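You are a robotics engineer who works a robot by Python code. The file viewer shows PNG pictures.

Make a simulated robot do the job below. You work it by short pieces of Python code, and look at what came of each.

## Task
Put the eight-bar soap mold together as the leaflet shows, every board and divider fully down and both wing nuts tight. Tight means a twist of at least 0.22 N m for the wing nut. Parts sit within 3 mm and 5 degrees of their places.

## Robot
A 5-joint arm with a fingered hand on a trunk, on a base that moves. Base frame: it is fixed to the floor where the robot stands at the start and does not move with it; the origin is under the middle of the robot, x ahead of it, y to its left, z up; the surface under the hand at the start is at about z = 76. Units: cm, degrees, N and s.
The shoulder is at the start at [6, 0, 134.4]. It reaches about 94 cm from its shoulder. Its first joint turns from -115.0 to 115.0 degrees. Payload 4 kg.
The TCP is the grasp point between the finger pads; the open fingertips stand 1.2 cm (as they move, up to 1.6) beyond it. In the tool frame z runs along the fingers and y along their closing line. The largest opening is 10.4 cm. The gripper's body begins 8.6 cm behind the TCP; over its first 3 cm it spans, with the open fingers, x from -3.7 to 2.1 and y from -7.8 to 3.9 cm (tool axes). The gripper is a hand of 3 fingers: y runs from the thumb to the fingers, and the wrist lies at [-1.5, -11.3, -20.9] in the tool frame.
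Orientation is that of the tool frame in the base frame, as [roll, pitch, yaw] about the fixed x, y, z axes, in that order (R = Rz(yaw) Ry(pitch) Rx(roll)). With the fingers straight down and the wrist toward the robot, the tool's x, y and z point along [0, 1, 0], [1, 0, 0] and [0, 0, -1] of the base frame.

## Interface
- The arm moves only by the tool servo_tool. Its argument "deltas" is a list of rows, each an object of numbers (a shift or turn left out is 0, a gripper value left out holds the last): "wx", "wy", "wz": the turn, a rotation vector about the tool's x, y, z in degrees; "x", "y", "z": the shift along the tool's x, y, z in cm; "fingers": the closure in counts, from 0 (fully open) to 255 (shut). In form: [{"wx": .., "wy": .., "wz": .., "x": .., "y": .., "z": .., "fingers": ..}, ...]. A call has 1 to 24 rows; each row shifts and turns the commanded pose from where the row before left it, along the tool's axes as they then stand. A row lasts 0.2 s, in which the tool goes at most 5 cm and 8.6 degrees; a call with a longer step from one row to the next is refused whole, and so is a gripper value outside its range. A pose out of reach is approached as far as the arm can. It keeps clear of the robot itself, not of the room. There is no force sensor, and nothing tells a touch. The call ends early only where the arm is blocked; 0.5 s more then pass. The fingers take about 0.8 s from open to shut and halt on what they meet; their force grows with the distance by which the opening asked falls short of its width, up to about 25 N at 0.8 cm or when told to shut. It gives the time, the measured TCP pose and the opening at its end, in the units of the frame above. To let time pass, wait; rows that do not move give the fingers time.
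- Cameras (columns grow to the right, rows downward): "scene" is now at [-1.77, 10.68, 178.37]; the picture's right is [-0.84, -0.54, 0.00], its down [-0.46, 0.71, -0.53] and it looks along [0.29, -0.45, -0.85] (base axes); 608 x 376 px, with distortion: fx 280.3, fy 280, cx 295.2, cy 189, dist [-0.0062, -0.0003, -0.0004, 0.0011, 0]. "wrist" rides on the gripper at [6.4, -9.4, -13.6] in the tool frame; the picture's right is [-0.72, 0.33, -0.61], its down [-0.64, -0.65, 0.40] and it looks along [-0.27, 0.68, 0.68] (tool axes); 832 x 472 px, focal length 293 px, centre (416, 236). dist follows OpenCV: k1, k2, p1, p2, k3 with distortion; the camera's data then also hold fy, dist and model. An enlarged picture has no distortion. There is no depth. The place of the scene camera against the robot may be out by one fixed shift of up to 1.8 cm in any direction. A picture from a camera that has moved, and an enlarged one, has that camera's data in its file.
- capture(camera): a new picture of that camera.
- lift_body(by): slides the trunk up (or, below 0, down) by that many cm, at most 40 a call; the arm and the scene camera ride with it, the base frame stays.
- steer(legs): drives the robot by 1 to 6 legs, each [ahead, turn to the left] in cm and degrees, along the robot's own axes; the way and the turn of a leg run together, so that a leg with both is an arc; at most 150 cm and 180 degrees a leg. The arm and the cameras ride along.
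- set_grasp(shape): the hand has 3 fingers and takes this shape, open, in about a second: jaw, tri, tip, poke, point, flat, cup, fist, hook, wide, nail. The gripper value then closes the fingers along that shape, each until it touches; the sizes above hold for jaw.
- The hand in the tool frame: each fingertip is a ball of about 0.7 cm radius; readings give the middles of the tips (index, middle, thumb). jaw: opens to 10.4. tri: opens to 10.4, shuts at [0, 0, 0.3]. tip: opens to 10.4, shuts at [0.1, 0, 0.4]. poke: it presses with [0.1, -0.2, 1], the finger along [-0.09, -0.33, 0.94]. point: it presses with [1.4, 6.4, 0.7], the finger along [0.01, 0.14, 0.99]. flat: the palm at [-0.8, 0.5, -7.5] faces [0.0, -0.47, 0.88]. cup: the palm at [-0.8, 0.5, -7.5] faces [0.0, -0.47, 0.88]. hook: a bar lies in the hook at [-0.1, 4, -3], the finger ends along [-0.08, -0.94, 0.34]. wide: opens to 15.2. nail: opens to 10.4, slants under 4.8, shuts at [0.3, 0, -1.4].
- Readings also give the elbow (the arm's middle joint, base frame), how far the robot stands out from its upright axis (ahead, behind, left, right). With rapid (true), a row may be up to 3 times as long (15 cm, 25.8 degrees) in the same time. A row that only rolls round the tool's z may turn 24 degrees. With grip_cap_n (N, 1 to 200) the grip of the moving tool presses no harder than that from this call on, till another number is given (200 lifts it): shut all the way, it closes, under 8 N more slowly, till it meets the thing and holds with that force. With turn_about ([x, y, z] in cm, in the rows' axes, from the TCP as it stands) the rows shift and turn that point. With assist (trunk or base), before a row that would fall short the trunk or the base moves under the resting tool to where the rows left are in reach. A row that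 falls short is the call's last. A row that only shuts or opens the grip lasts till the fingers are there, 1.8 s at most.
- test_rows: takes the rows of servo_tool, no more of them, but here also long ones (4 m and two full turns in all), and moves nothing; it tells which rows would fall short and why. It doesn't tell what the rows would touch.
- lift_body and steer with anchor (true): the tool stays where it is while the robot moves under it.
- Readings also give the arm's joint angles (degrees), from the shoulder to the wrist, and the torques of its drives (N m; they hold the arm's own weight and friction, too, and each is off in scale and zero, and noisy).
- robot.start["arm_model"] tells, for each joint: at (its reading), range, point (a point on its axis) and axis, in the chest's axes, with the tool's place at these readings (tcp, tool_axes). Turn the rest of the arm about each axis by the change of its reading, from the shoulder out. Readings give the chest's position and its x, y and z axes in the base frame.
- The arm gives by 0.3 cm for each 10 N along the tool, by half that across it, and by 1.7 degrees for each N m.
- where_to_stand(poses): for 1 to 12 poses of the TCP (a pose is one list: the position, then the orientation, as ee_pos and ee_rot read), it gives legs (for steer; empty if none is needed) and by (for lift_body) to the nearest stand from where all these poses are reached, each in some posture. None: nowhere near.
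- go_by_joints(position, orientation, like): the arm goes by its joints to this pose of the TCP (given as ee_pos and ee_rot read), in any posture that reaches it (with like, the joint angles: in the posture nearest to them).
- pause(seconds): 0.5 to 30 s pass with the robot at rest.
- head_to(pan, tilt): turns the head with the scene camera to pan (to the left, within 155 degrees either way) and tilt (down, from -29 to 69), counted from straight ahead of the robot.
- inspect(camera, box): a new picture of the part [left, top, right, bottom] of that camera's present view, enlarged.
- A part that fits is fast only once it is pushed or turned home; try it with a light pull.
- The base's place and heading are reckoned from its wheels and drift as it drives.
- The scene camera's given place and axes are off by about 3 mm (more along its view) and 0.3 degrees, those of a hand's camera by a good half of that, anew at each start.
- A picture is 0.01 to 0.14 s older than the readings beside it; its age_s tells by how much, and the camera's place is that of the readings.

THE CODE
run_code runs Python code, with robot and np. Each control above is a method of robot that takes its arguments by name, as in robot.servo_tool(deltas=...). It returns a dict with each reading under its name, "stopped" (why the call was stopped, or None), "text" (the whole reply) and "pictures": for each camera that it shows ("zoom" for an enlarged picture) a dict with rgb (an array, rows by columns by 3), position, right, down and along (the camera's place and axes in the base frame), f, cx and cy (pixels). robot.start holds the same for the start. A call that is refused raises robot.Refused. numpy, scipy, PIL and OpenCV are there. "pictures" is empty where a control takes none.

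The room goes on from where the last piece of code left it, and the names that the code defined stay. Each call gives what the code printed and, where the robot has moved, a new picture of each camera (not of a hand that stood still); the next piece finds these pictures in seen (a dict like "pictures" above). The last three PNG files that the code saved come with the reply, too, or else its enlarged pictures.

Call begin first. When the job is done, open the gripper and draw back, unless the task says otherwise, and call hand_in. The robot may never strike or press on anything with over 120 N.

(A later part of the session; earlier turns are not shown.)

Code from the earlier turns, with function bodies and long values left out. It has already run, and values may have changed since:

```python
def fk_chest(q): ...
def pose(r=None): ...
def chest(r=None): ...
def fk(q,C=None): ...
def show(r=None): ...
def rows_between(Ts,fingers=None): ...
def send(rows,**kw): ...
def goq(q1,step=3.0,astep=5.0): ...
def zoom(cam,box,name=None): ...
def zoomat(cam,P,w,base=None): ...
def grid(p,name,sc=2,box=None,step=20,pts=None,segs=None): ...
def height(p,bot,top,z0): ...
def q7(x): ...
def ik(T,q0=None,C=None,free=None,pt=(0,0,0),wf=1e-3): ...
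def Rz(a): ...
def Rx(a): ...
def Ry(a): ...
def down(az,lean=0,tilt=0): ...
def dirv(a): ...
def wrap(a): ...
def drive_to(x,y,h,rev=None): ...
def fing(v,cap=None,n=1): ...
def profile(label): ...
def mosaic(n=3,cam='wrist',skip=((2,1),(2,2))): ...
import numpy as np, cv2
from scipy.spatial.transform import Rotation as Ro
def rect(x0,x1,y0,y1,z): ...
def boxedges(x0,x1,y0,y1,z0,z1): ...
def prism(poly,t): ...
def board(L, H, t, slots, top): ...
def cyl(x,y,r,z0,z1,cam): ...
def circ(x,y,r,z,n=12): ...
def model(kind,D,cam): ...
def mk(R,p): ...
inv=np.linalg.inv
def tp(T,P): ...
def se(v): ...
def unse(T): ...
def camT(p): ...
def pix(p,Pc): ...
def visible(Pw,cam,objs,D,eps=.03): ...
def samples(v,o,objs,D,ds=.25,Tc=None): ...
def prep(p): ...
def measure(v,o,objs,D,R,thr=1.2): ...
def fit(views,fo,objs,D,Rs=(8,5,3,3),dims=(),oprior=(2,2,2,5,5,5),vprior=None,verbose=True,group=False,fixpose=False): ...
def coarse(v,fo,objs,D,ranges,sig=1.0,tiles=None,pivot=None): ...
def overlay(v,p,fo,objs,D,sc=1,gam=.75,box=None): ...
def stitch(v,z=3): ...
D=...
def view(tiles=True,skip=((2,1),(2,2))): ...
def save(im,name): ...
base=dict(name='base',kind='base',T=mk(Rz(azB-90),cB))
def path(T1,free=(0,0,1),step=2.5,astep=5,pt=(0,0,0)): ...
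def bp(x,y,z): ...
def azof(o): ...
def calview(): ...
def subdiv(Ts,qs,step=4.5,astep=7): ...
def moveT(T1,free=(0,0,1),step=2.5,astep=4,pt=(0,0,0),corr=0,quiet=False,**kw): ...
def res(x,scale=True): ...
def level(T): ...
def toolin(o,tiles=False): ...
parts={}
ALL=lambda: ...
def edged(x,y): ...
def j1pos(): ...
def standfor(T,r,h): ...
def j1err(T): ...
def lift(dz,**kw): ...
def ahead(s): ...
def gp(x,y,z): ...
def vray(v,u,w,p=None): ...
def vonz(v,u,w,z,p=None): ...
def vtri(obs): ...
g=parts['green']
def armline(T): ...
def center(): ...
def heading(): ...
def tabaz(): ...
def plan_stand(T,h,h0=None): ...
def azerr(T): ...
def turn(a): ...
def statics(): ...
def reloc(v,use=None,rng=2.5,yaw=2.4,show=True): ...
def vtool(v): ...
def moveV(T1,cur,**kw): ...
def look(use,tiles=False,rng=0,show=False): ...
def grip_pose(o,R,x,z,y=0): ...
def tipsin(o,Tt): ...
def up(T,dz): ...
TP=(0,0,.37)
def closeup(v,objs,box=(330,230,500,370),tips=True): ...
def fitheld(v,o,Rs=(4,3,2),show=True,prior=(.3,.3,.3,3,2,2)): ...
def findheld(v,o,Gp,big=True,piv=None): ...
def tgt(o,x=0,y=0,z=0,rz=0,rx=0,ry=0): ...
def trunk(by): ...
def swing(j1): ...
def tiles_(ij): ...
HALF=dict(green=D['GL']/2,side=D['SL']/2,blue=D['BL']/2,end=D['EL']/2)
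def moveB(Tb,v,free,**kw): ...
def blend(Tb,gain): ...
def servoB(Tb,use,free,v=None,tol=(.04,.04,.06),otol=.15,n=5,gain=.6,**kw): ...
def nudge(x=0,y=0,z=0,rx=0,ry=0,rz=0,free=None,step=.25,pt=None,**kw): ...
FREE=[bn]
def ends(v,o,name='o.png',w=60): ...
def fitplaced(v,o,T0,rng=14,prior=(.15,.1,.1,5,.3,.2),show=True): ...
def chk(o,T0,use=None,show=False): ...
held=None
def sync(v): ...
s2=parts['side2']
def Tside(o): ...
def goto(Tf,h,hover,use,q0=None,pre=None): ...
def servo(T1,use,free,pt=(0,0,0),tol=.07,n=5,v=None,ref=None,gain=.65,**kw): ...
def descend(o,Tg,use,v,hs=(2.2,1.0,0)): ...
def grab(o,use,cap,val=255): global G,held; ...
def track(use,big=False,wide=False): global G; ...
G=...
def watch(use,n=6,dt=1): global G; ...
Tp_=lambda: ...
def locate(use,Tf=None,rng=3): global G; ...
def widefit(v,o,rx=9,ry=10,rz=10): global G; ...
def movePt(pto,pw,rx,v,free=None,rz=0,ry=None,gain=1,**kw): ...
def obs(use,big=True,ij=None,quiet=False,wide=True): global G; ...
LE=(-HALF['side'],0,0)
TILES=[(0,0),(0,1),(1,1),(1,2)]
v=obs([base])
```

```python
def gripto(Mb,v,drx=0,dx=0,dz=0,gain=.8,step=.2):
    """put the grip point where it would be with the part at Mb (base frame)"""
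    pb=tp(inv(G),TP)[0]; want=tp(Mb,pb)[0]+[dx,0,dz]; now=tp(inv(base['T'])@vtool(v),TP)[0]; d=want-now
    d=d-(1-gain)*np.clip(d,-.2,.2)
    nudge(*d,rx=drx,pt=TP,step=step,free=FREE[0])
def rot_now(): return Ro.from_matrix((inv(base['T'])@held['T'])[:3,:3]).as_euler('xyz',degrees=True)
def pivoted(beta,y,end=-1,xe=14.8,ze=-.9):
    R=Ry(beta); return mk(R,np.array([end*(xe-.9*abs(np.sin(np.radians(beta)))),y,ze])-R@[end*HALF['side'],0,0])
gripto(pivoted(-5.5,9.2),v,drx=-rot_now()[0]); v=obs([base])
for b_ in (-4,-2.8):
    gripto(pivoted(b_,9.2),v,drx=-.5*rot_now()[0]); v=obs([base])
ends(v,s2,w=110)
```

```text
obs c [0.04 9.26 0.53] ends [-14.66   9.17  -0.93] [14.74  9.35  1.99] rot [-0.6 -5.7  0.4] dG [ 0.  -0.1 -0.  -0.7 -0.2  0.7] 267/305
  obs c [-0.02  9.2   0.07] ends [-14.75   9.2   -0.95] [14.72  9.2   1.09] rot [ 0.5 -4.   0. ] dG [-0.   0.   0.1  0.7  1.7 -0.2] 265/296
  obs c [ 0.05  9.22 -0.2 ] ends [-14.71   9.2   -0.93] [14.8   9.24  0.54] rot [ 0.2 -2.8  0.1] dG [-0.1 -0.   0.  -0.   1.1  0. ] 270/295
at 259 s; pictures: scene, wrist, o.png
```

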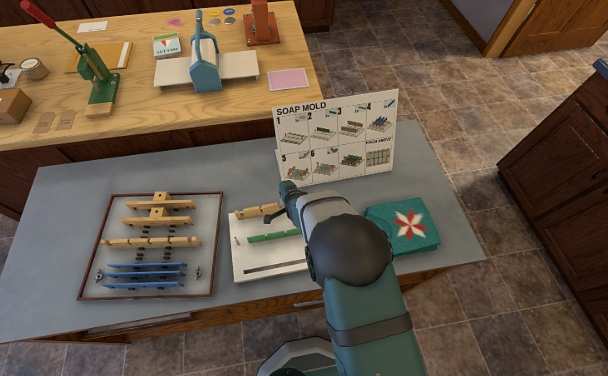

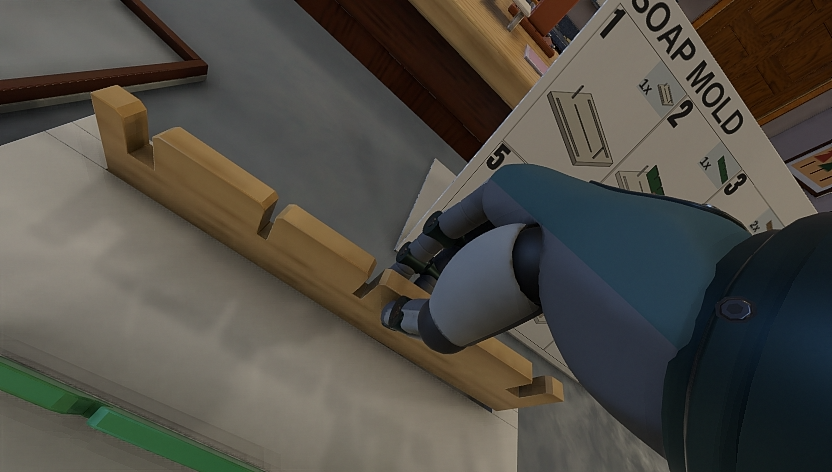

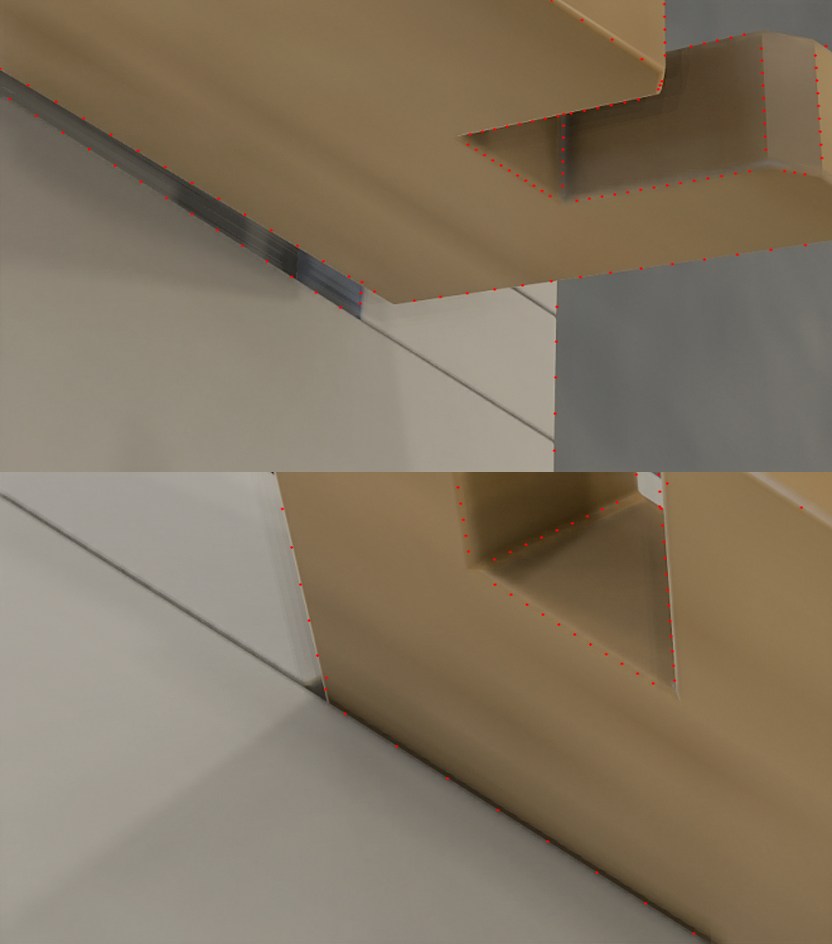

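```python
for b_ in (-1.5,-.4):
    gripto(pivoted(b_,9.2),v,dx=-.08); v=obs([base])
gripto(pivoted(0,9.2),v,dz=-.15); v=obs([base])
ends(v,s2,w=110)
```

```text
obs c [-0.    9.23 -0.38] ends [-14.76   9.19  -0.92] [14.76  9.26  0.15] rot [ 1.4 -2.1  0.1] dG [-0.2  0.1  0.   1.2  0.7  0.2] 271/293
  obs c [-0.02  9.22 -0.64] ends [-14.79   9.19  -0.93] [14.74  9.24 -0.35] rot [-0.2 -1.1  0.1] dG [-0.1 -0.1  0.  -1.6  1.  -0. ] 270/288
  obs c [-0.01  9.22 -0.92] ends [-14.78   9.19  -0.91] [14.76  9.26 -0.93] rot [0.9 0.1 0.1] dG [-0.2  0.1  0.1  1.   1.1  0. ] 272/291
at 262 s; pictures: scene, wrist, o.png
```

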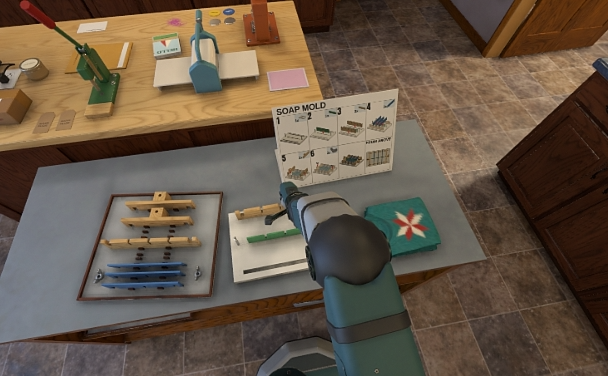

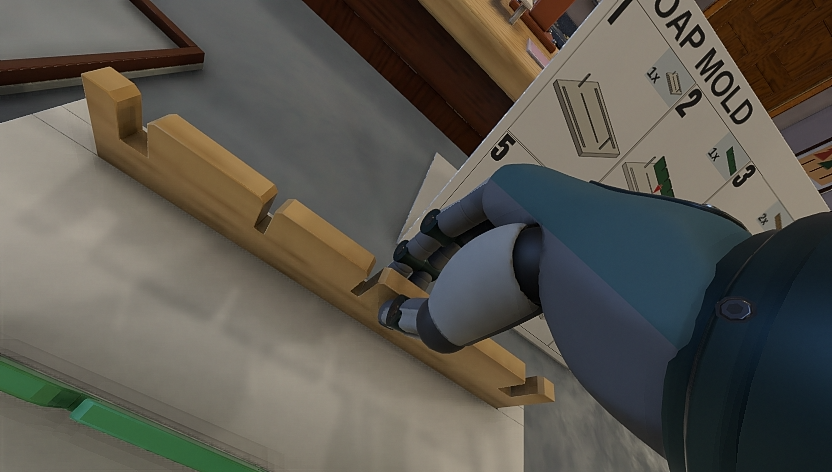

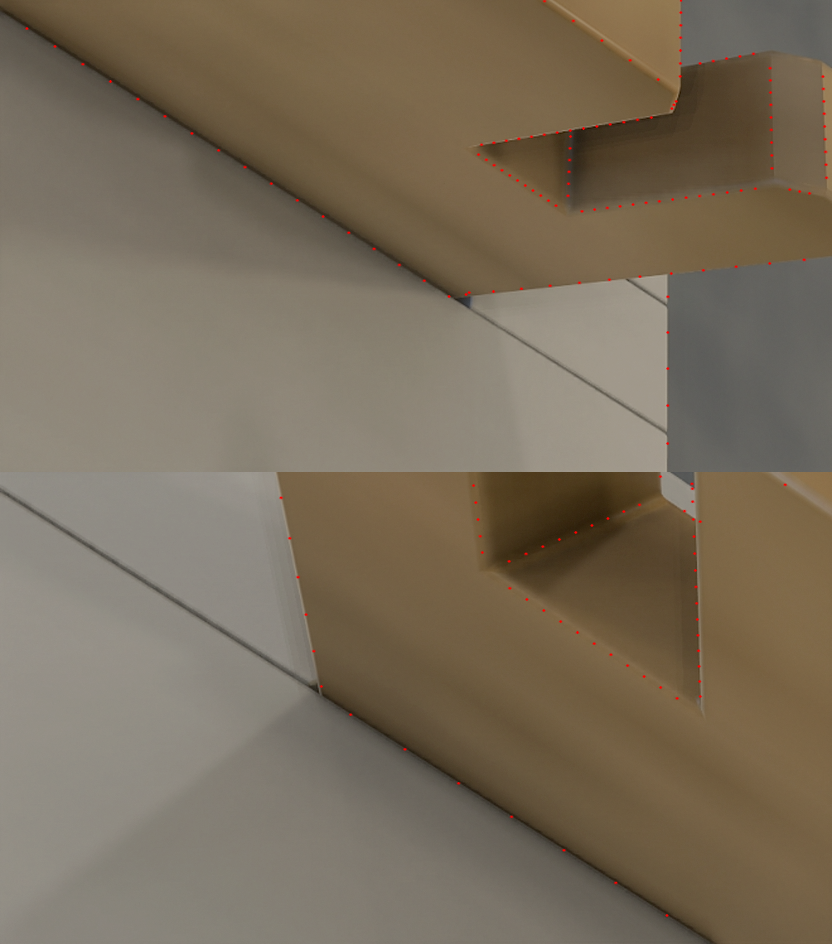

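```python
nudge(z=.1,pt=TP)
fing(200); held=None
nudge(z=3,pt=TP,step=.8); nudge(z=9,y=-6,pt=TP,step=2)
v=look([base],tiles=tiles_([(0,1),(1,1),(1,2),(0,2)])); fitplaced(v,s2,tgt(s2,y=9.2,z=-.9),rng=5); fitplaced(v,g,tgt(g,z=-.9),rng=6); sync(v)
s1=parts['side1']
use=[parts[k] for k in ['side1','end1','end2','blue1','blue2']]
v=goto(lambda:Tside(s1),None,10,use)
save(overlay(v,stitch(v),ALL(),ALL(),D,sc=.7,box=[0,0,1800,1416]),'o.png')
```

```text
coarse [0.  0.  0.1 1.  0.  0. ] score 3.57
  fit side2 inl 238/247 med 0.23
  d side2 [-0.025 -0.003 -0.086 -0.619 -0.073  0.027] sd [0.012 0.032 0.033 0.347 0.139 0.081]
  placed side2 [-0.025  9.198 -0.886] [ 0.38 -0.07  0.03]
  coarse [0. 0. 0. 3. 0. 0.] score 3.34
  fit green inl 259/276 med 0.33
  d green [ 0.03   0.019  0.012  0.314 -0.043  0.018] sd [0.012 0.017 0.027 0.193 0.153 0.034]
  placed green [ 0.03   0.018 -0.887] [ 3.31 -0.04  0.02]
  plan -54.6 49.7 41.7
  drove -54.57 [-9.68, -10.77, -112.9] None
  q [-82.3  50.1  99.8  -7.    0. ] 0.0 [ 0.  -0.   0.5]
  coarse [ 0.75 -0.25  0.    0.    0.    0.6 ] score 3.33
  coarse [ 0.   0.   0.   0.   0.  -0.2] score 3.90
  fit side1 inl 348/438 med 0.41
  fit end1 inl 163/182 med 0.35
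  fit end2 inl 154/170 med 0.25
  fit blue1 inl 33/159 med 2.18
  fit blue2 inl 34/103 med 1.53
  d side1 [ 0.011  0.014  0.024 -0.255 -0.097  0.14 ] sd [0.005 0.005 0.009 0.043 0.06  0.02 ]
  reloc shift [ 0.76 -0.24  0.02  0.    0.    0.54]
  azerr [-0.89 -0.76 49.22] edge 41.1
at 272 s; pictures: scene, wrist, o.png
```

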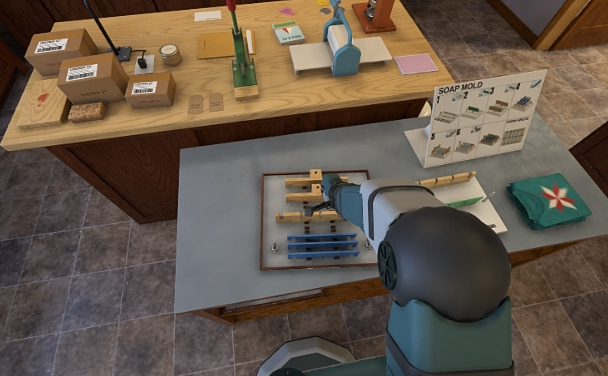

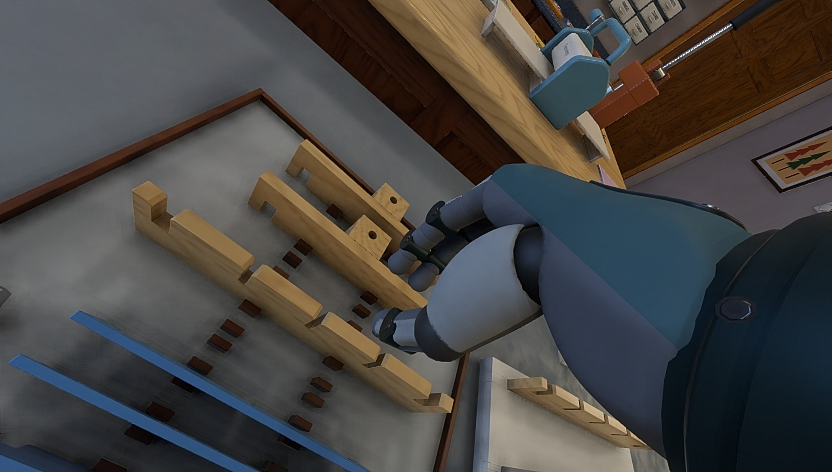

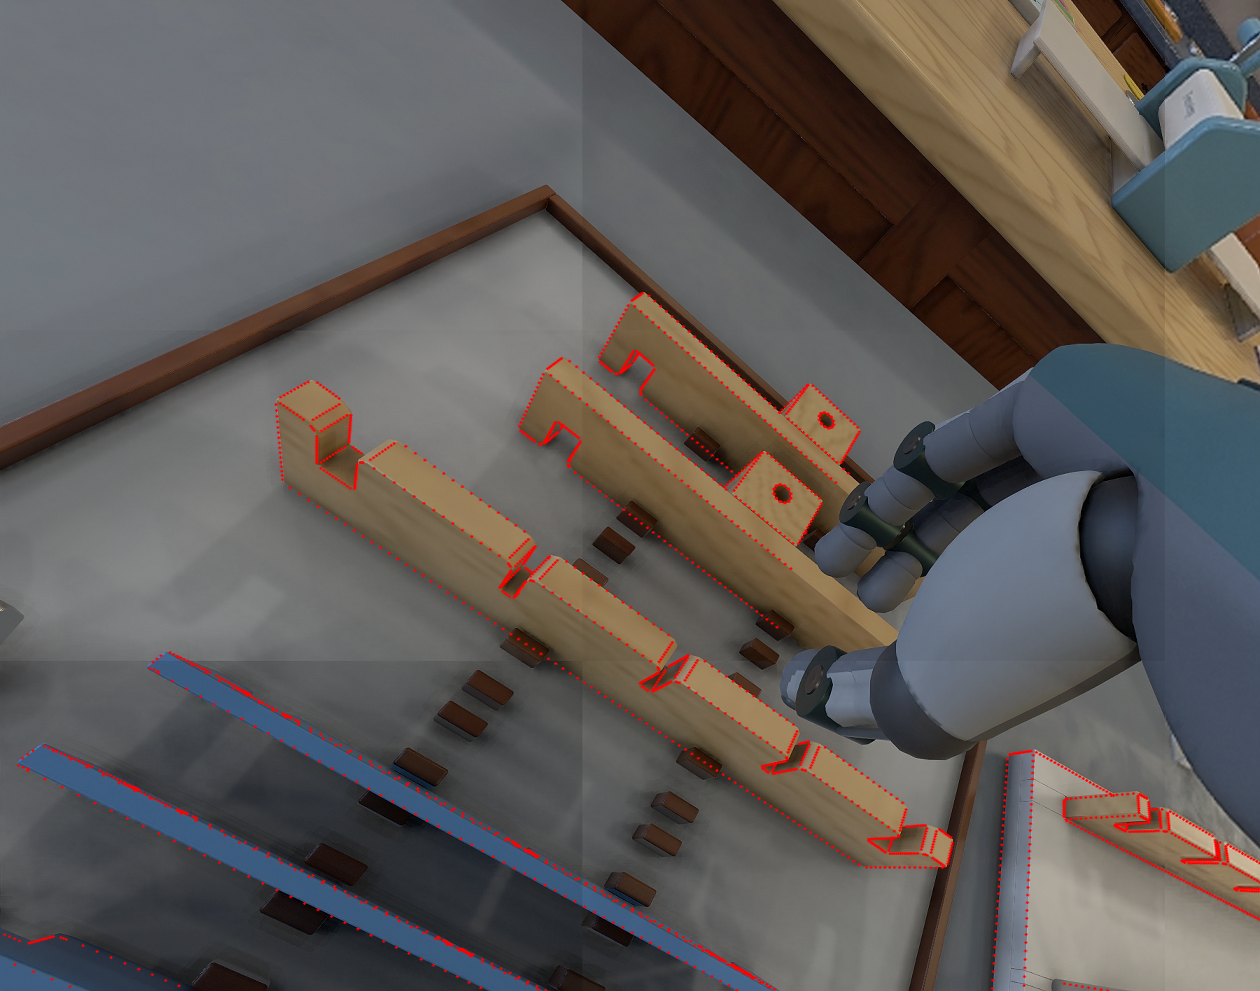

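```python
use=[parts[k] for k in ['side1','end1','end2']]
Ts1=grip_pose(s1,down(azof(s1)),2.3,D['SH']-1.5)
v=descend(s1,Ts1,use,v,hs=(2.6,1.0,0))
v=grab(s1,use[1:],200,val=238)
n_=s1['T'][:3,1]
lift(1.8,free=n_,pt=TP,step=.4); v=track(use[1:],wide=True); v=watch(use[1:],7)
print(tp(s1['T'],[[-14.8,0,0],[14.8,0,0]])[:,2]-parts['blue2']['T'][2,3])
save(closeup(v,[s1]),'o.png')
```

```text
servo [-0.78 -0.    7.65] [0.09 0.02 0.08]
  servo [-0.    0.05  0.23] [ 0.08 -0.28 -0.06]
  servo [0.06 0.01 0.08] [ 0.1  -0.29 -0.08]
  servo [0.06 0.01 1.68] [ 0.1  -0.29 -0.08]
  servo [-0.02 -0.09 -0.  ] [ 0.08 -0.27 -0.06]
  servo [-0.02 -0.09  1.  ] [ 0.08 -0.27 -0.06]
  servo [0.05 0.05 0.08] [ 0.12 -0.3  -0.07]
  tips [[1.46, 1.97, 4.63], [3.33, 1.93, 4.55], [2.42, -1.9, 4.63]]
  w 0.84 [[0.92, 1.12, 0.39], [-0.9, 1.13, 0.47], [-0.03, -1.23, 0.36]]
  fit side1 inl 285/327 med 0.40
  d side1 [ 0.006 -0.003  0.001  0.036  0.027  0.017] sd [0.004 0.008 0.007 0.091 0.04  0.026]
  moved [ 0.02 -0.05  0.12 -0.28 -0.18  0.29] tips [[1.44, 1.19, 4.54], [3.26, 1.19, 4.47], [2.37, -1.17, 4.57]]
  move err [ 0.26  0.29 -0.04] ori [ 0.17 -0.1   0.2 ] q [-81.8  62.1  94.  -13.1  -0.5]
  coarse [ 0.  0.  0.  0. -6.  0.] score 3.17
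  fit side1 inl 333/342 med 0.18
  d side1 [-0.037  0.007 -0.081  0.151  0.279  0.013] sd [0.012 0.021 0.018 0.251 0.107 0.066]
  dG [ 0.46  0.01 -0.3   0.15 -5.72  0.02] tips [[1.49, 1.12, 4.69], [3.27, 1.11, 4.57], [2.38, -1.16, 4.66]]
[-0.01  0.06 -0.04  1.22  0.18  0.61] [[0.87, 1.09, 0.31], [-0.91, 1.15, 0.41], [0.04, -1.34, 0.37]] 0.75
[ 0.01 -0.02  0.02 -0.59 -0.06 -0.08] [[0.87, 1.09, 0.31], [-0.95, 1.22, 0.29], [-0.03, -1.18, 0.29]] 0.84
[-0.02 -0.03 -0.04 -0.11  0.16 -0.41] [[0.87, 1.09, 0.31], [-0.81, 1.11, 0.31], [-0.06, -1.31, 0.23]] 0.8
[ 0.01  0.03  0.03  0.12 -0.13  0.31] [[0.87, 1.09, 0.31], [-0.92, 1.11, 0.24], [-0.03, -1.21, 0.26]] 0.84
[-0.   -0.01 -0.02 -0.21  0.04 -0.04] [[0.87, 1.09, 0.31], [-0.84, 1.06, 0.37], [-0.03, -1.21, 0.26]] 0.8
[-0.   -0.02 -0.05 -0.12  0.23 -0.38] [[0.87, 1.09, 0.31], [-0.9, 1.19, 0.26], [-0.04, -1.31, 0.25]] 0.74
[ 0.01  0.01  0.03 -0.14 -0.13  0.2 ] [[0.81, 1.1, 0.45], [-0.9, 1.19, 0.26], [-0.02, -1.22, 0.3]] 0.82
[0.064 2.841]
at 287 s; pictures: scene, wrist, o.png
```

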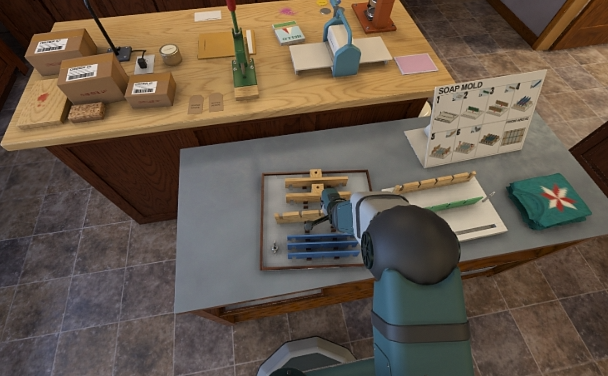

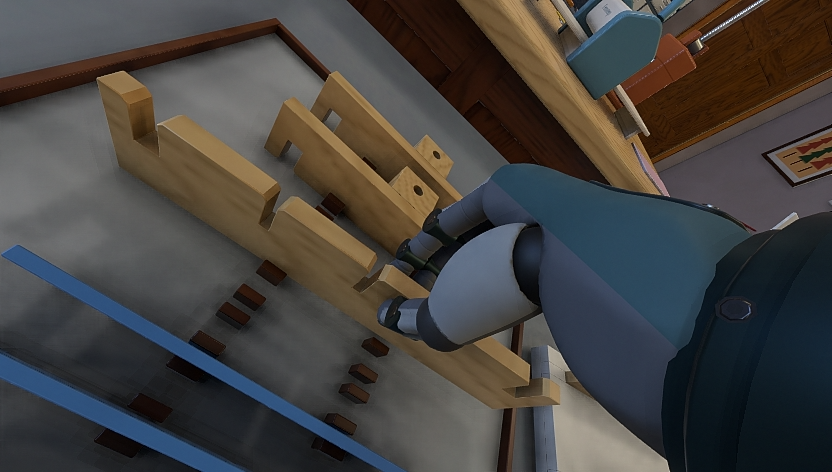

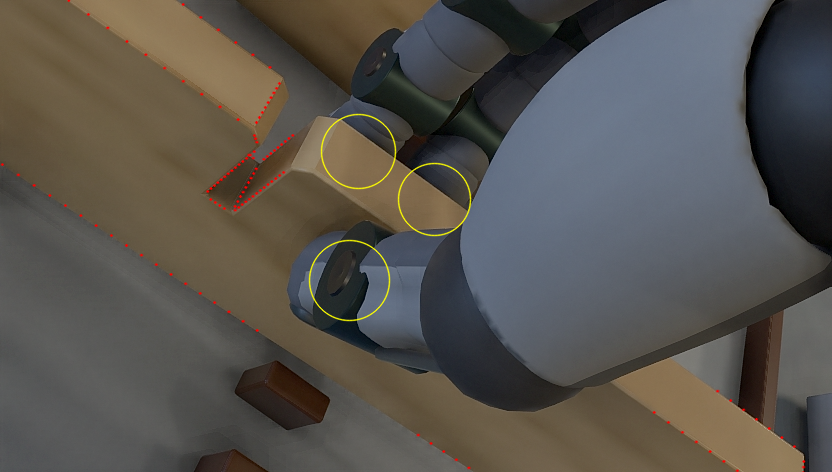

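```python
v=servo(up(Ts1,0.05),use[1:],n_,TP,n=1,tol=.1,step=.3,ref=parts['end1']); v=track(use[1:],wide=True)
print(tp(s1['T'],[[-14.8,0,0],[14.8,0,0]])[:,2]-parts['blue2']['T'][2,3])
fing(195); held=None
v=look(use[1:],tiles=tiles_(TILES)); fitheld(v,s1); print(unse(inv(level(parts['end1']['T']))@s1['T']))
Ts1=grip_pose(s1,down(azof(s1)),.4,2.3)
v=servo(up(Ts1,1.6),use,n_,TP,v=v,n=2,tol=.12,step=.6,ref=s1)
v=servo(Ts1,use,n_,TP,v=v,n=2,tol=.12,step=.6,ref=s1); print(tipsin(s1,vtool(v)))
v=grab(s1,use[1:],200,val=243)
lift(1.8,free=n_,pt=TP,step=.4); v=track(use[1:],wide=True); v=watch(use[1:],5)
print(tp(s1['T'],[[-14.8,0,0],[14.8,0,0]])[:,2]-parts['blue2']['T'][2,3])
save(closeup(v,[s1]),'o.png')
```

```text
servo [-0.25  0.02  1.86] [-0.07 -0.3  -0.1 ]
  servo [-0.05 -0.03  0.27] [-0.06 -0.54  0.13]
  coarse [ 0.  0.  0. -2.  6.  0.] score 2.79
  fit side1 inl 329/342 med 0.20
  d side1 [-0.013  0.192  0.005  2.261 -0.405 -0.517] sd [0.011 0.021 0.018 0.247 0.103 0.067]
  dG [-0.5   0.03  0.28  0.23  5.58 -0.63] tips [[1.47, 1.22, 4.67], [3.21, 1.32, 4.7], [2.4, -1.21, 4.85]]
[0.07 0.09]
  fit side1 inl 299/331 med 0.38
  d side1 [0.004 0.004 0.002 0.094 0.023 0.017] sd [0.004 0.008 0.007 0.089 0.04  0.026]
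[-0.13  -7.752  0.122  0.134 -0.177  0.105]
  servo [ 2.02 -0.05  0.61] [-0.24 -0.72 -0.01]
  servo [0.11 0.07 0.02] [-0.17  0.5   0.13]
  servo [0.11 0.07 1.62] [-0.17  0.5   0.13]
  servo [ 0.04  0.01 -0.03] [0.24 0.51 0.15]
[[-0.386  1.998  2.258]
 [ 1.234  1.853  2.238]
 [ 0.426 -2.03   2.411]]
  w 0.93 [[0.77, 1.13, 0.41], [-0.89, 1.12, 0.39], [0.04, -1.03, 0.16]]
  fit side1 inl 232/266 med 0.33
  d side1 [ 0.004 -0.001  0.002  0.139  0.029  0.008] sd [0.004 0.009 0.008 0.103 0.045 0.032]
  moved [ 0.02 -0.04  0.06 -0.31 -0.17  0.13] tips [[-0.35, 1.08, 2.15], [1.31, 1.07, 2.15], [0.38, -1.08, 2.37]]
  move err [ 0.04 -0.1   0.01] ori [ 0.04 -0.14 -0.  ] q [-83.4  65.3  92.3 -15.1   1. ]
  coarse [ 0.  0.  0.  0. -1.  0.] score 3.45
  fit side1 inl 303/309 med 0.18
  d side1 [ 0.026 -0.01  -0.008 -0.571 -0.16   0.075] sd [0.011 0.021 0.017 0.256 0.1   0.07 ]
  dG [ 0.06 -0.01 -0.01 -0.57 -1.16  0.07] tips [[-0.37, 1.07, 2.18], [1.18, 1.06, 2.06], [0.48, -1.08, 2.3]]
[-0.04 -0.02  0.    0.69  2.01  1.43] [[0.88, 1.05, 0.38], [-0.87, 1.1, 0.41], [-0.11, -1.05, 0.33]] 0.84
[ 0.02 -0.06 -0.05 -1.52 -0.76  1.03] [[0.88, 1.05, 0.38], [-0.85, 1.21, 0.45], [-0.11, -1.05, 0.33]] 0.81
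[ 0.03  0.03  0.01  1.03 -0.38 -0.67] [[0.88, 1.05, 0.38], [-0.92, 1.05, 0.39], [-0.11, -1.05, 0.33]] 0.82
[0.   0.   0.   0.03 0.01 0.  ] [[0.88, 1.05, 0.38], [-0.92, 1.05, 0.39], [-0.11, -1.05, 0.33]] 0.82
[-0.02 -0.02  0.01 -0.39 -0.05 -0.67] [[0.88, 1.05, 0.38], [-0.92, 1.05, 0.39], [-0.11, -1.05, 0.33]] 0.89
[1.793 2.126]
at 301 s; pictures: scene, wrist, o.png
```

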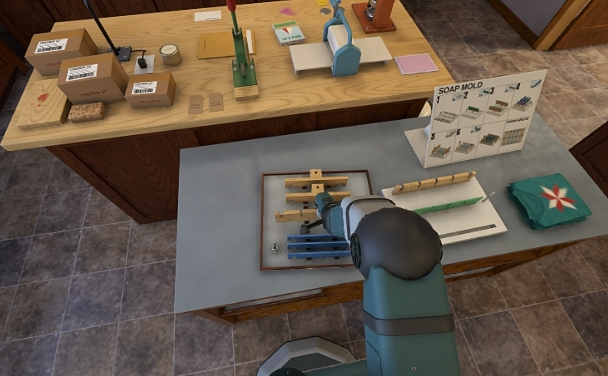

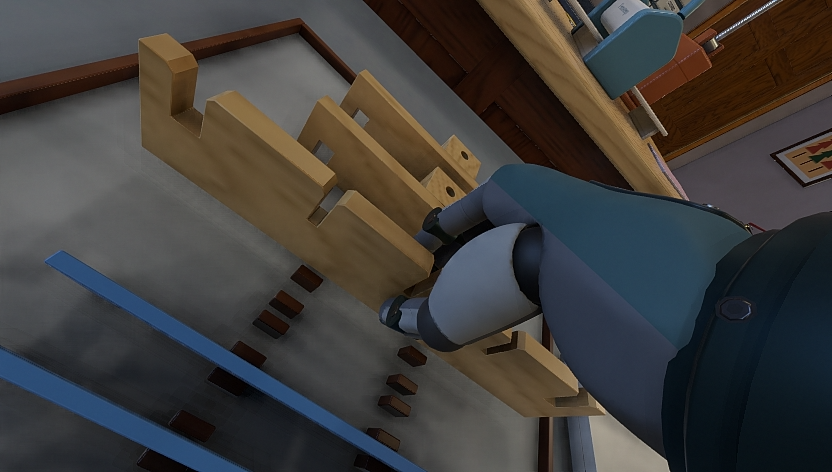

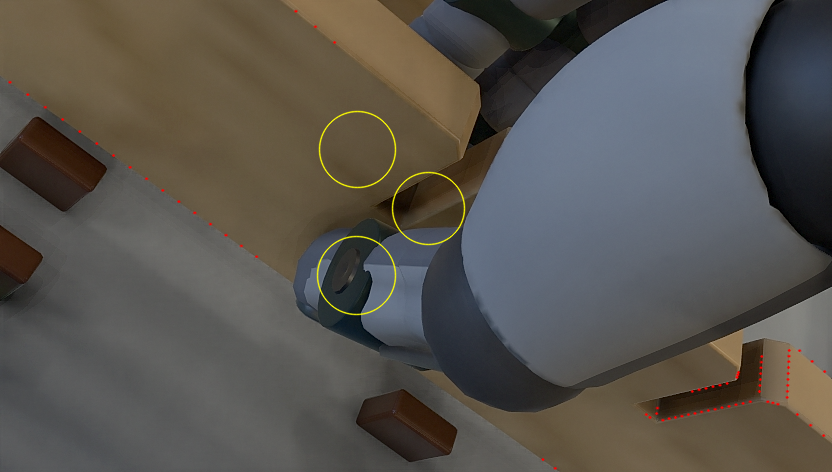

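```python
lift(12,free=n_,pt=TP,step=1.2); v=track(use[1:],wide=True); print(s1['T'][2,3]-base['T'][2,3])
Tp_=lambda:tgt(s1,y=-9.2,z=0,ry=-4)@inv(G)
print(np.degrees(np.arctan2(*armline(Tp_())[1][1::-1]))-tabaz(), plan_stand(Tp_(),heading()), heading()-tabaz())
v=goto(Tp_,None,10.5,[base,g,s2]); bn=base['T'][:3,1]; FREE[0]=bn
print(unse(inv(base['T'])@s1['T']))
save(overlay(v,stitch(v),ALL(),ALL(),D,sc=.7,box=[0,0,1900,1416]),'o.png')
```

```text
move err [ 0.01  0.12 -0.05] ori [ 0.09 -0.05  0.  ] q [-83.5  48.  100.8  -6.2   1.1]
  coarse [0. 0. 0. 2. 0. 1.] score 3.13
  fit side1 inl 300/310 med 0.23
  d side1 [-0.002 -0.066 -0.005 -0.859 -0.349 -0.511] sd [0.01  0.022 0.018 0.259 0.106 0.07 ]
  dG [-0.    0.   -0.01  1.14 -0.35  0.48] tips [[-0.47, 1.06, 2.24], [1.27, 1.07, 2.13], [0.43, -1.15, 2.26]]
12.081946740292352
-3.8743270523184385 (np.float64(46.50074609650077), np.float64(35.64432653759994), np.float64(41.566605665497775)) -90.56075037575309
  plan 46.5 35.6 41.6
  drove 46.5 [-27.88, -53.17, -112.4] None
  q [-86.1  39.7 127.8 -24.7  -4. ] 0.0 [-0.   0.  -0.2]
  coarse [ 0.  0.  0.  0.  0. -1.] score 3.13
  fit side1 inl 247/272 med 0.33
  d side1 [ 0.002 -0.007  0.005  0.039  0.034  0.01 ] sd [0.005 0.008 0.009 0.092 0.048 0.033]
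  dG [-0.    0.01 -0.    0.39  0.14 -0.62]
  coarse [-1.25  0.25  0.    0.    0.    0.  ] score 2.88
  coarse [-0.1  0.  -0.1  0.   0.   0. ] score 3.86
  fit base inl 244/249 med 0.11
  fit green inl 6/6 med 0.93
  fit side2 inl 254/267 med 0.26
  d base [ 0.044  0.022  0.009 -0.16   0.108  0.159] sd [0.006 0.006 0.012 0.066 0.068 0.032]
  reloc shift [-1.31  0.27 -0.09 -0.   -0.    0.16]
  azerr [ 1.41  0.89 36.2 ] edge 42.0
[ 1.125 -9.394 10.619  0.693 -3.719 -1.015]
at 309 s; pictures: scene, wrist, o.png
```

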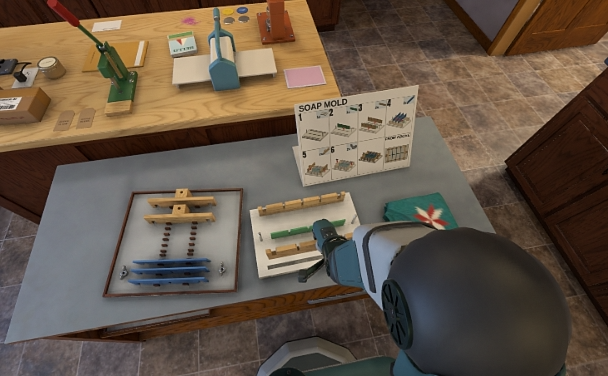

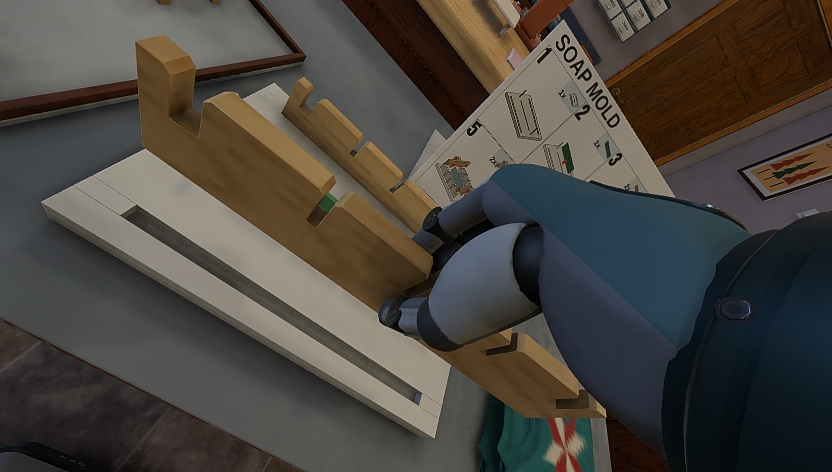

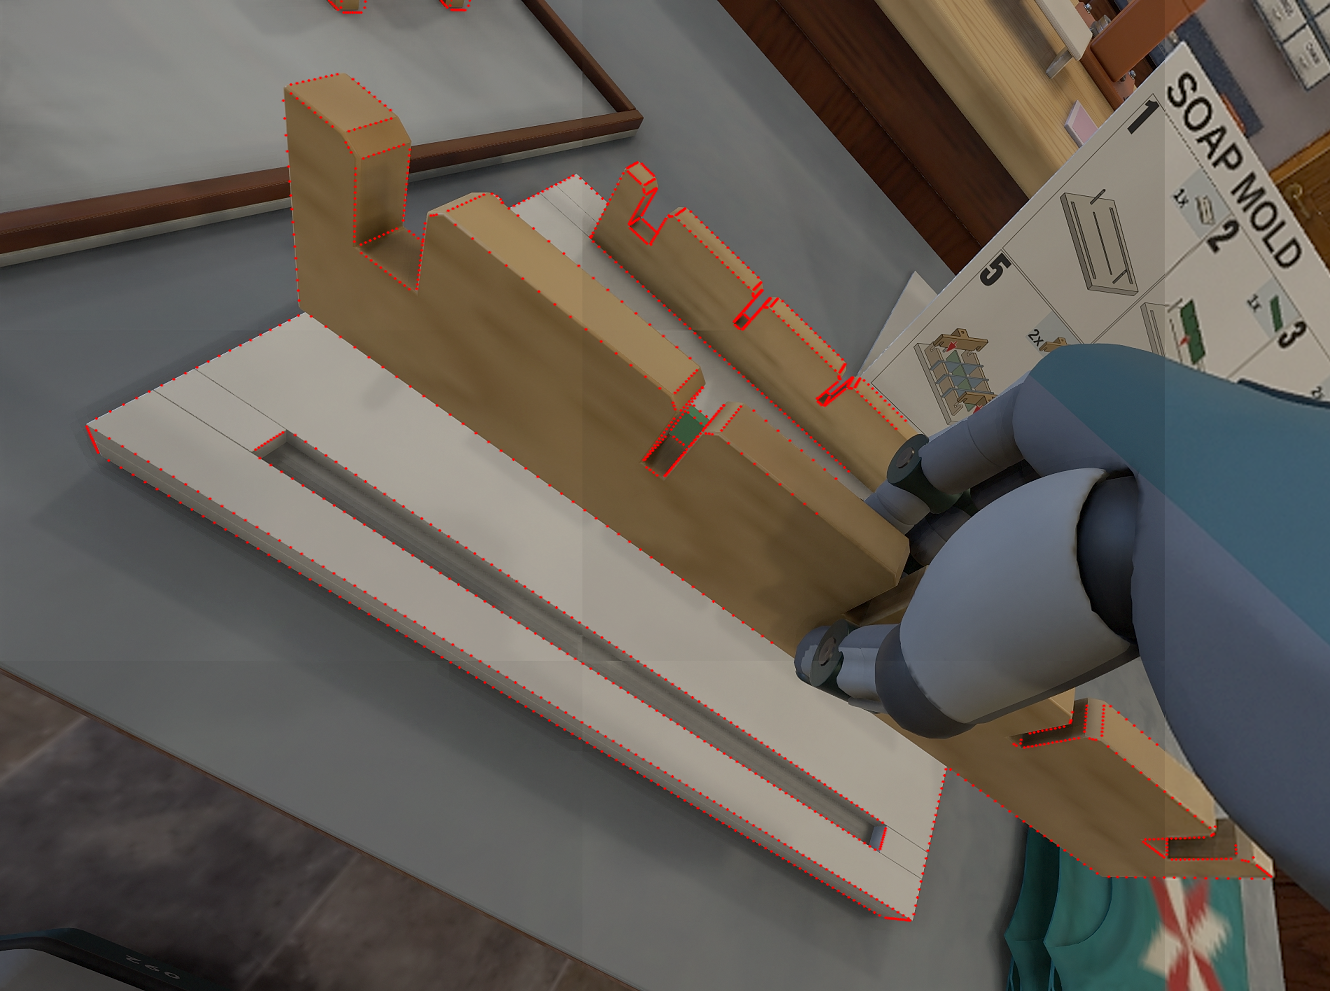

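```python
U=[base,s2]
movePt(LE,[-14.3,-9.3,2.5],-8,v,step=1.5); v=obs(U)
movePt(LE,[-14.3,-9.35,.6],-8,v,step=.8); v=obs(U)
movePt(LE,[-14.3,-9.4,.05],-8,v,step=.3); v=obs(U)
```

```text
obs c [ 0.39 -9.31  3.18] ends [-14.35  -9.55   2.39] [15.14 -9.07  3.96] rot [-8.9 -3.   0.9] dG [-0.  -0.  -0.  -0.5 -0.2  0.5] 244/263
  obs c [ 0.58 -9.38  1.25] ends [-14.16  -9.27   0.33] [15.32 -9.5   2.17] rot [-8.1 -3.6 -0.4] dG [ 0.1 -0.  -0.  -0.4 -0.9 -0.3] 232/259
  obs c [ 0.44 -9.44  1.05] ends [-14.29  -9.41   0.03] [15.18 -9.47  2.07] rot [-8.7 -4.  -0.1] dG [-0.   0.   0.  -0.5 -0.2 -0.2] 224/252
at 312 s; pictures: scene, wrist, 795_zoom.png, 796_zoom.png, 797_zoom.png
```

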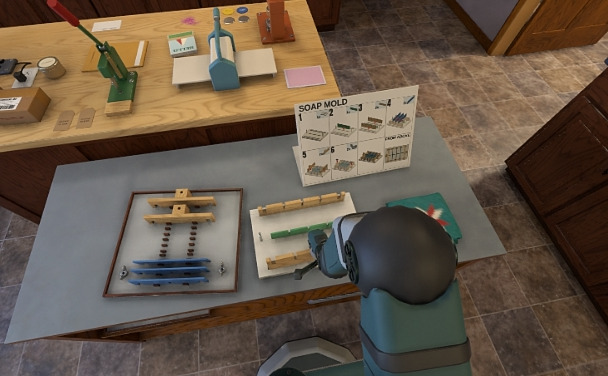

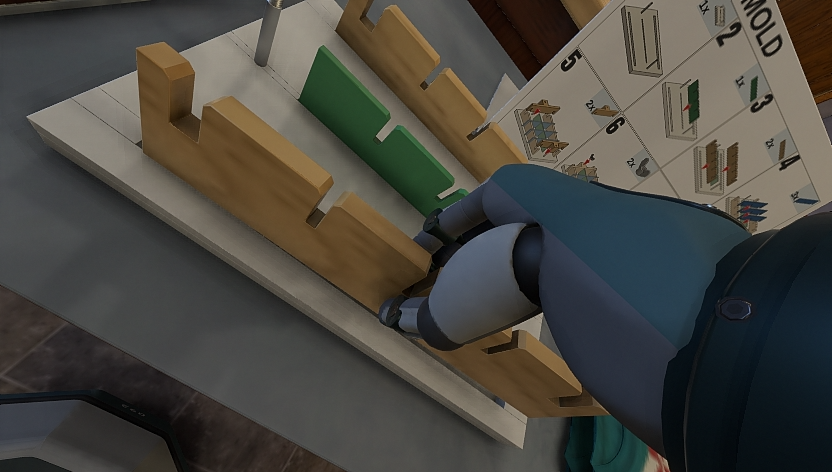

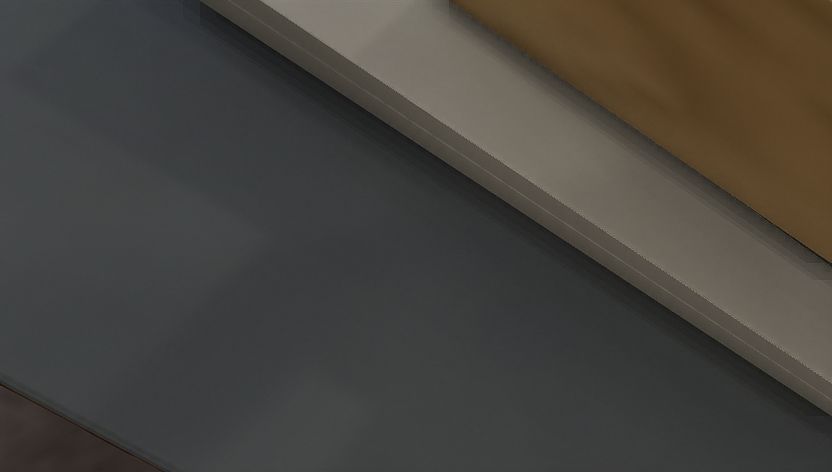

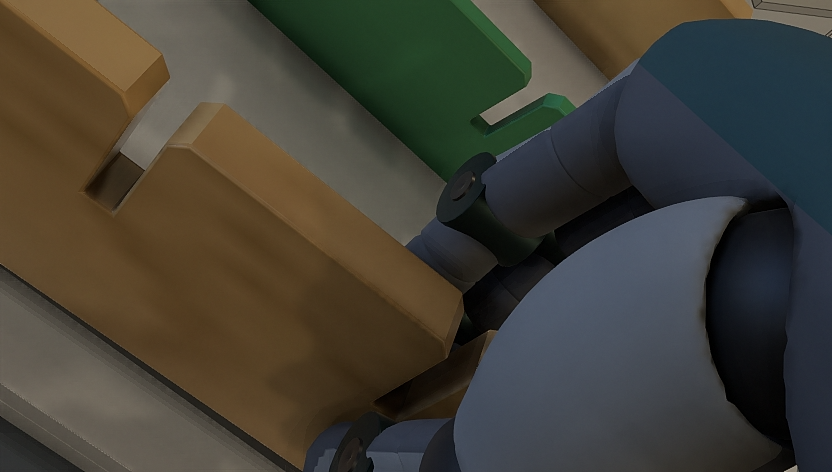

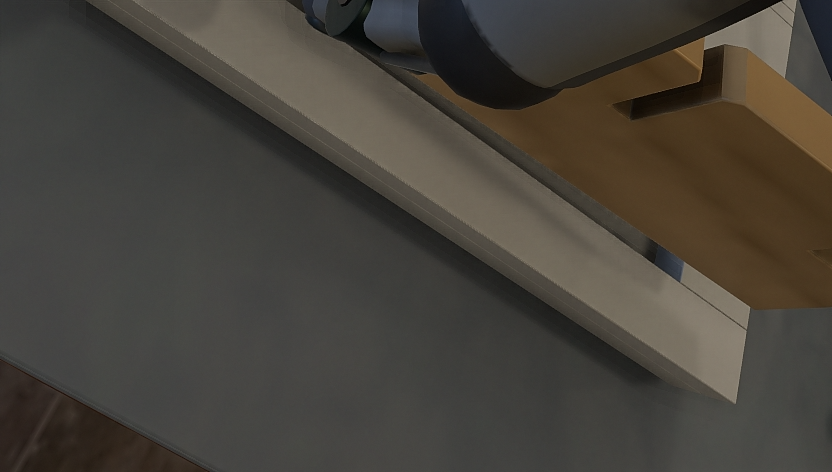

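```python
nudge(y=.3,z=-.15,pt=tp(G,LE)[0],step=.12); v=obs(U)
nudge(y=0,z=-.3,pt=tp(G,LE)[0],step=.12); v=obs(U)
ends(v,s1,w=110)
```

```text
obs c [ 0.46 -9.16  0.81] ends [-14.29  -9.28   0.11] [15.22 -9.03  1.52] rot [-8.  -2.7  0.5] dG [-0.   0.  -0.   0.7  1.2  0.8] 236/263
  obs c [ 0.5  -9.17  0.58] ends [-14.26  -9.48   0.02] [15.25 -8.85  1.14] rot [-8.2 -2.2  1.2] dG [-0.  -0.   0.  -0.2  0.4  0.9] 230/261
at 314 s; pictures: scene, wrist, o.png
```

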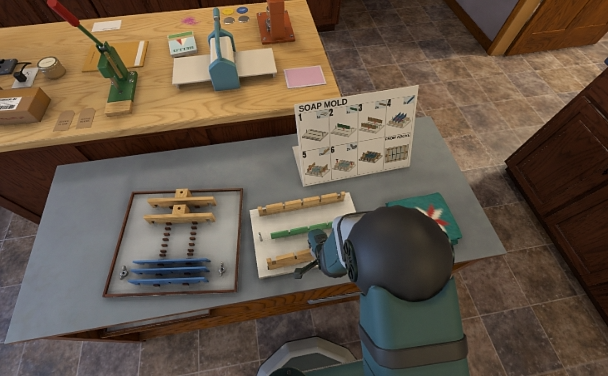

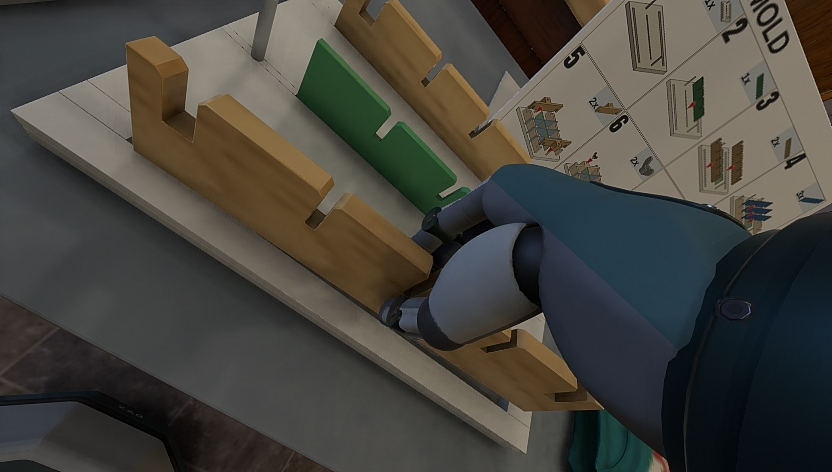

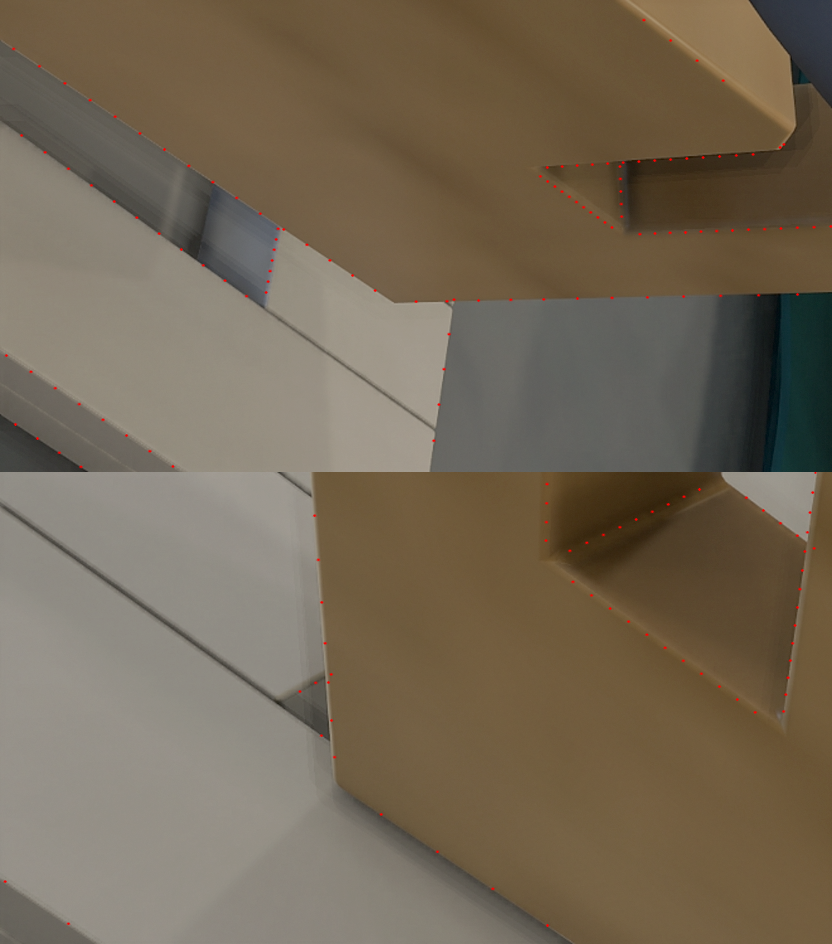

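```python
nudge(y=.4,z=.05,pt=TP,step=.12); v=obs(U)
```

```text
obs c [ 0.48 -8.76  0.58] ends [-14.27  -9.24  -0.14] [15.22 -8.28  1.29] rot [-8.3 -2.8  1.9] dG [ 0.  -0.  -0.  -0.1 -0.7  0.5] 228/256
at 316 s; pictures: scene, wrist, 817_zoom.png, 818_zoom.png, 819_zoom.png
```

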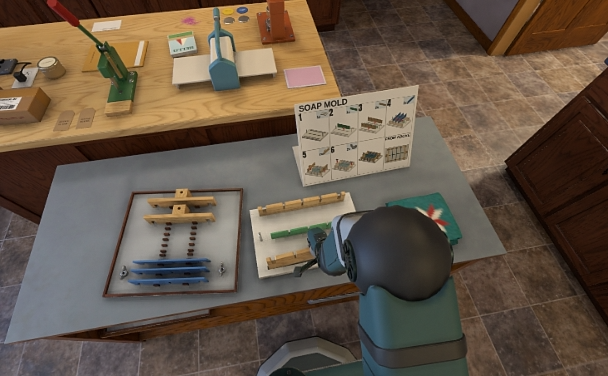

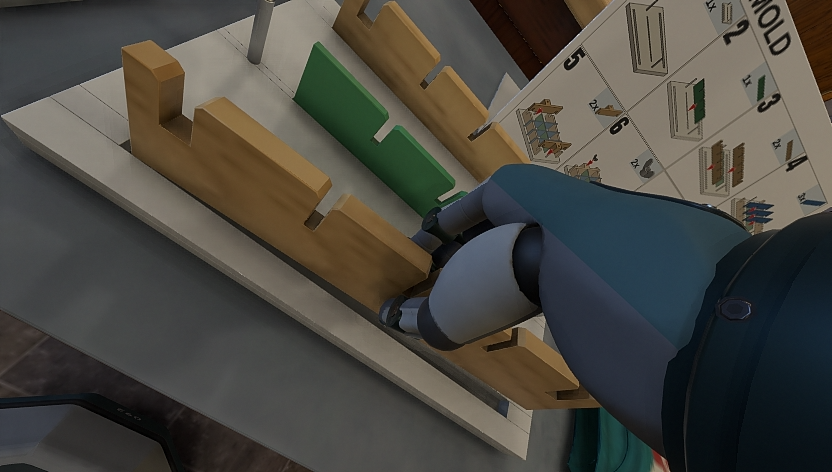

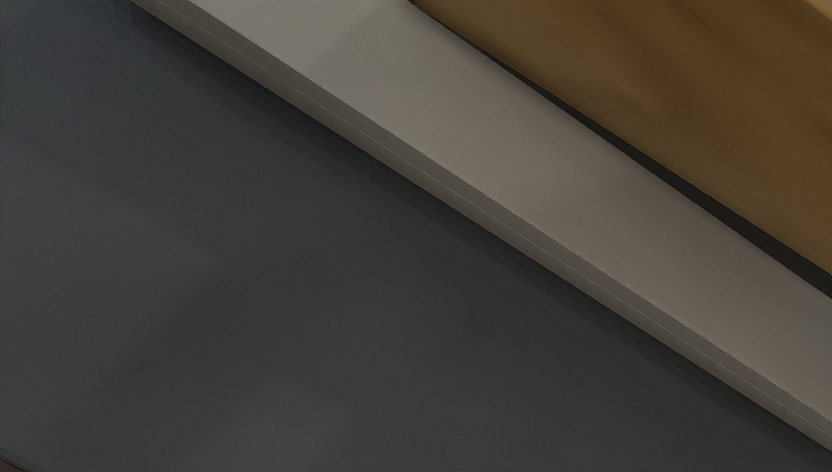

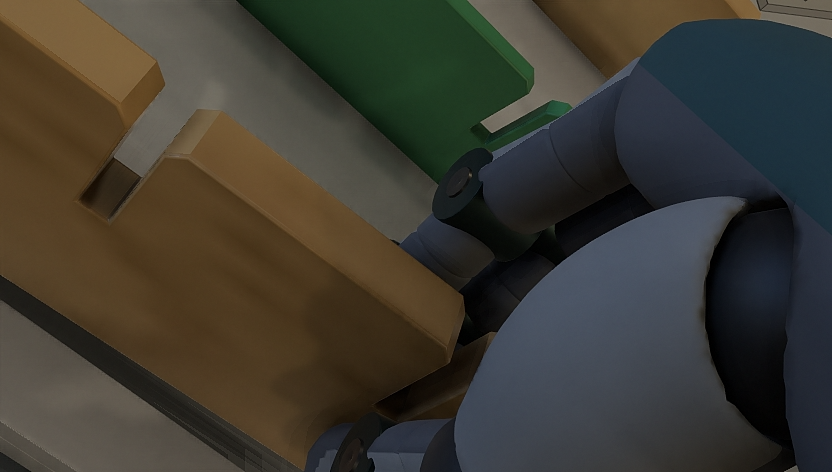

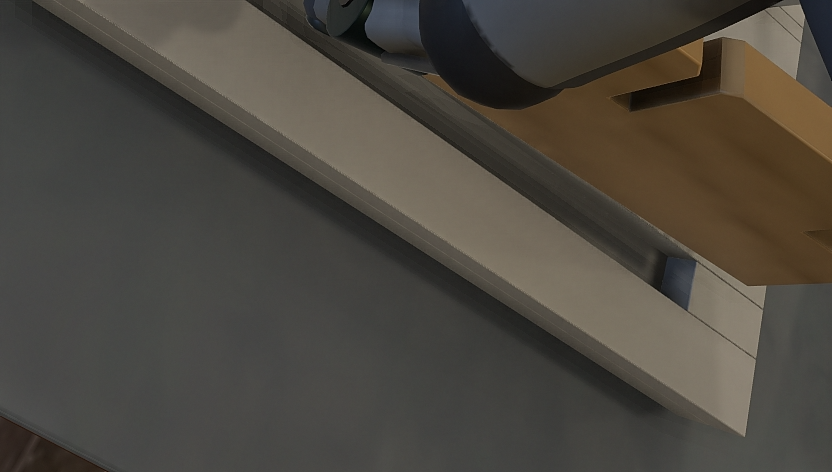

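```python
nudge(y=-.42,x=-.2,z=-.08,pt=TP,step=.1); v=obs(U)
nudge(x=-.25,z=-.12,rx=3,pt=G[:3,3],step=.1); v=obs(U)
ends(v,s1,w=110)
```

```text
obs c [ 0.35 -9.21  0.47] ends [-14.39  -9.26  -0.49] [15.09 -9.16  1.43] rot [-8.3 -3.7  0.2] dG [ 0.   0.  -0.  -0.1 -0.7 -1.8] 220/248
  obs c [ 0.07 -9.17  0.31] ends [-14.68  -9.23  -0.57] [14.81 -9.1   1.18] rot [-5.4 -3.4  0.3] dG [-0.  -0.  -0.  -0.1  0.4  0.2] 224/250
at 318 s; pictures: scene, wrist, o.png
```

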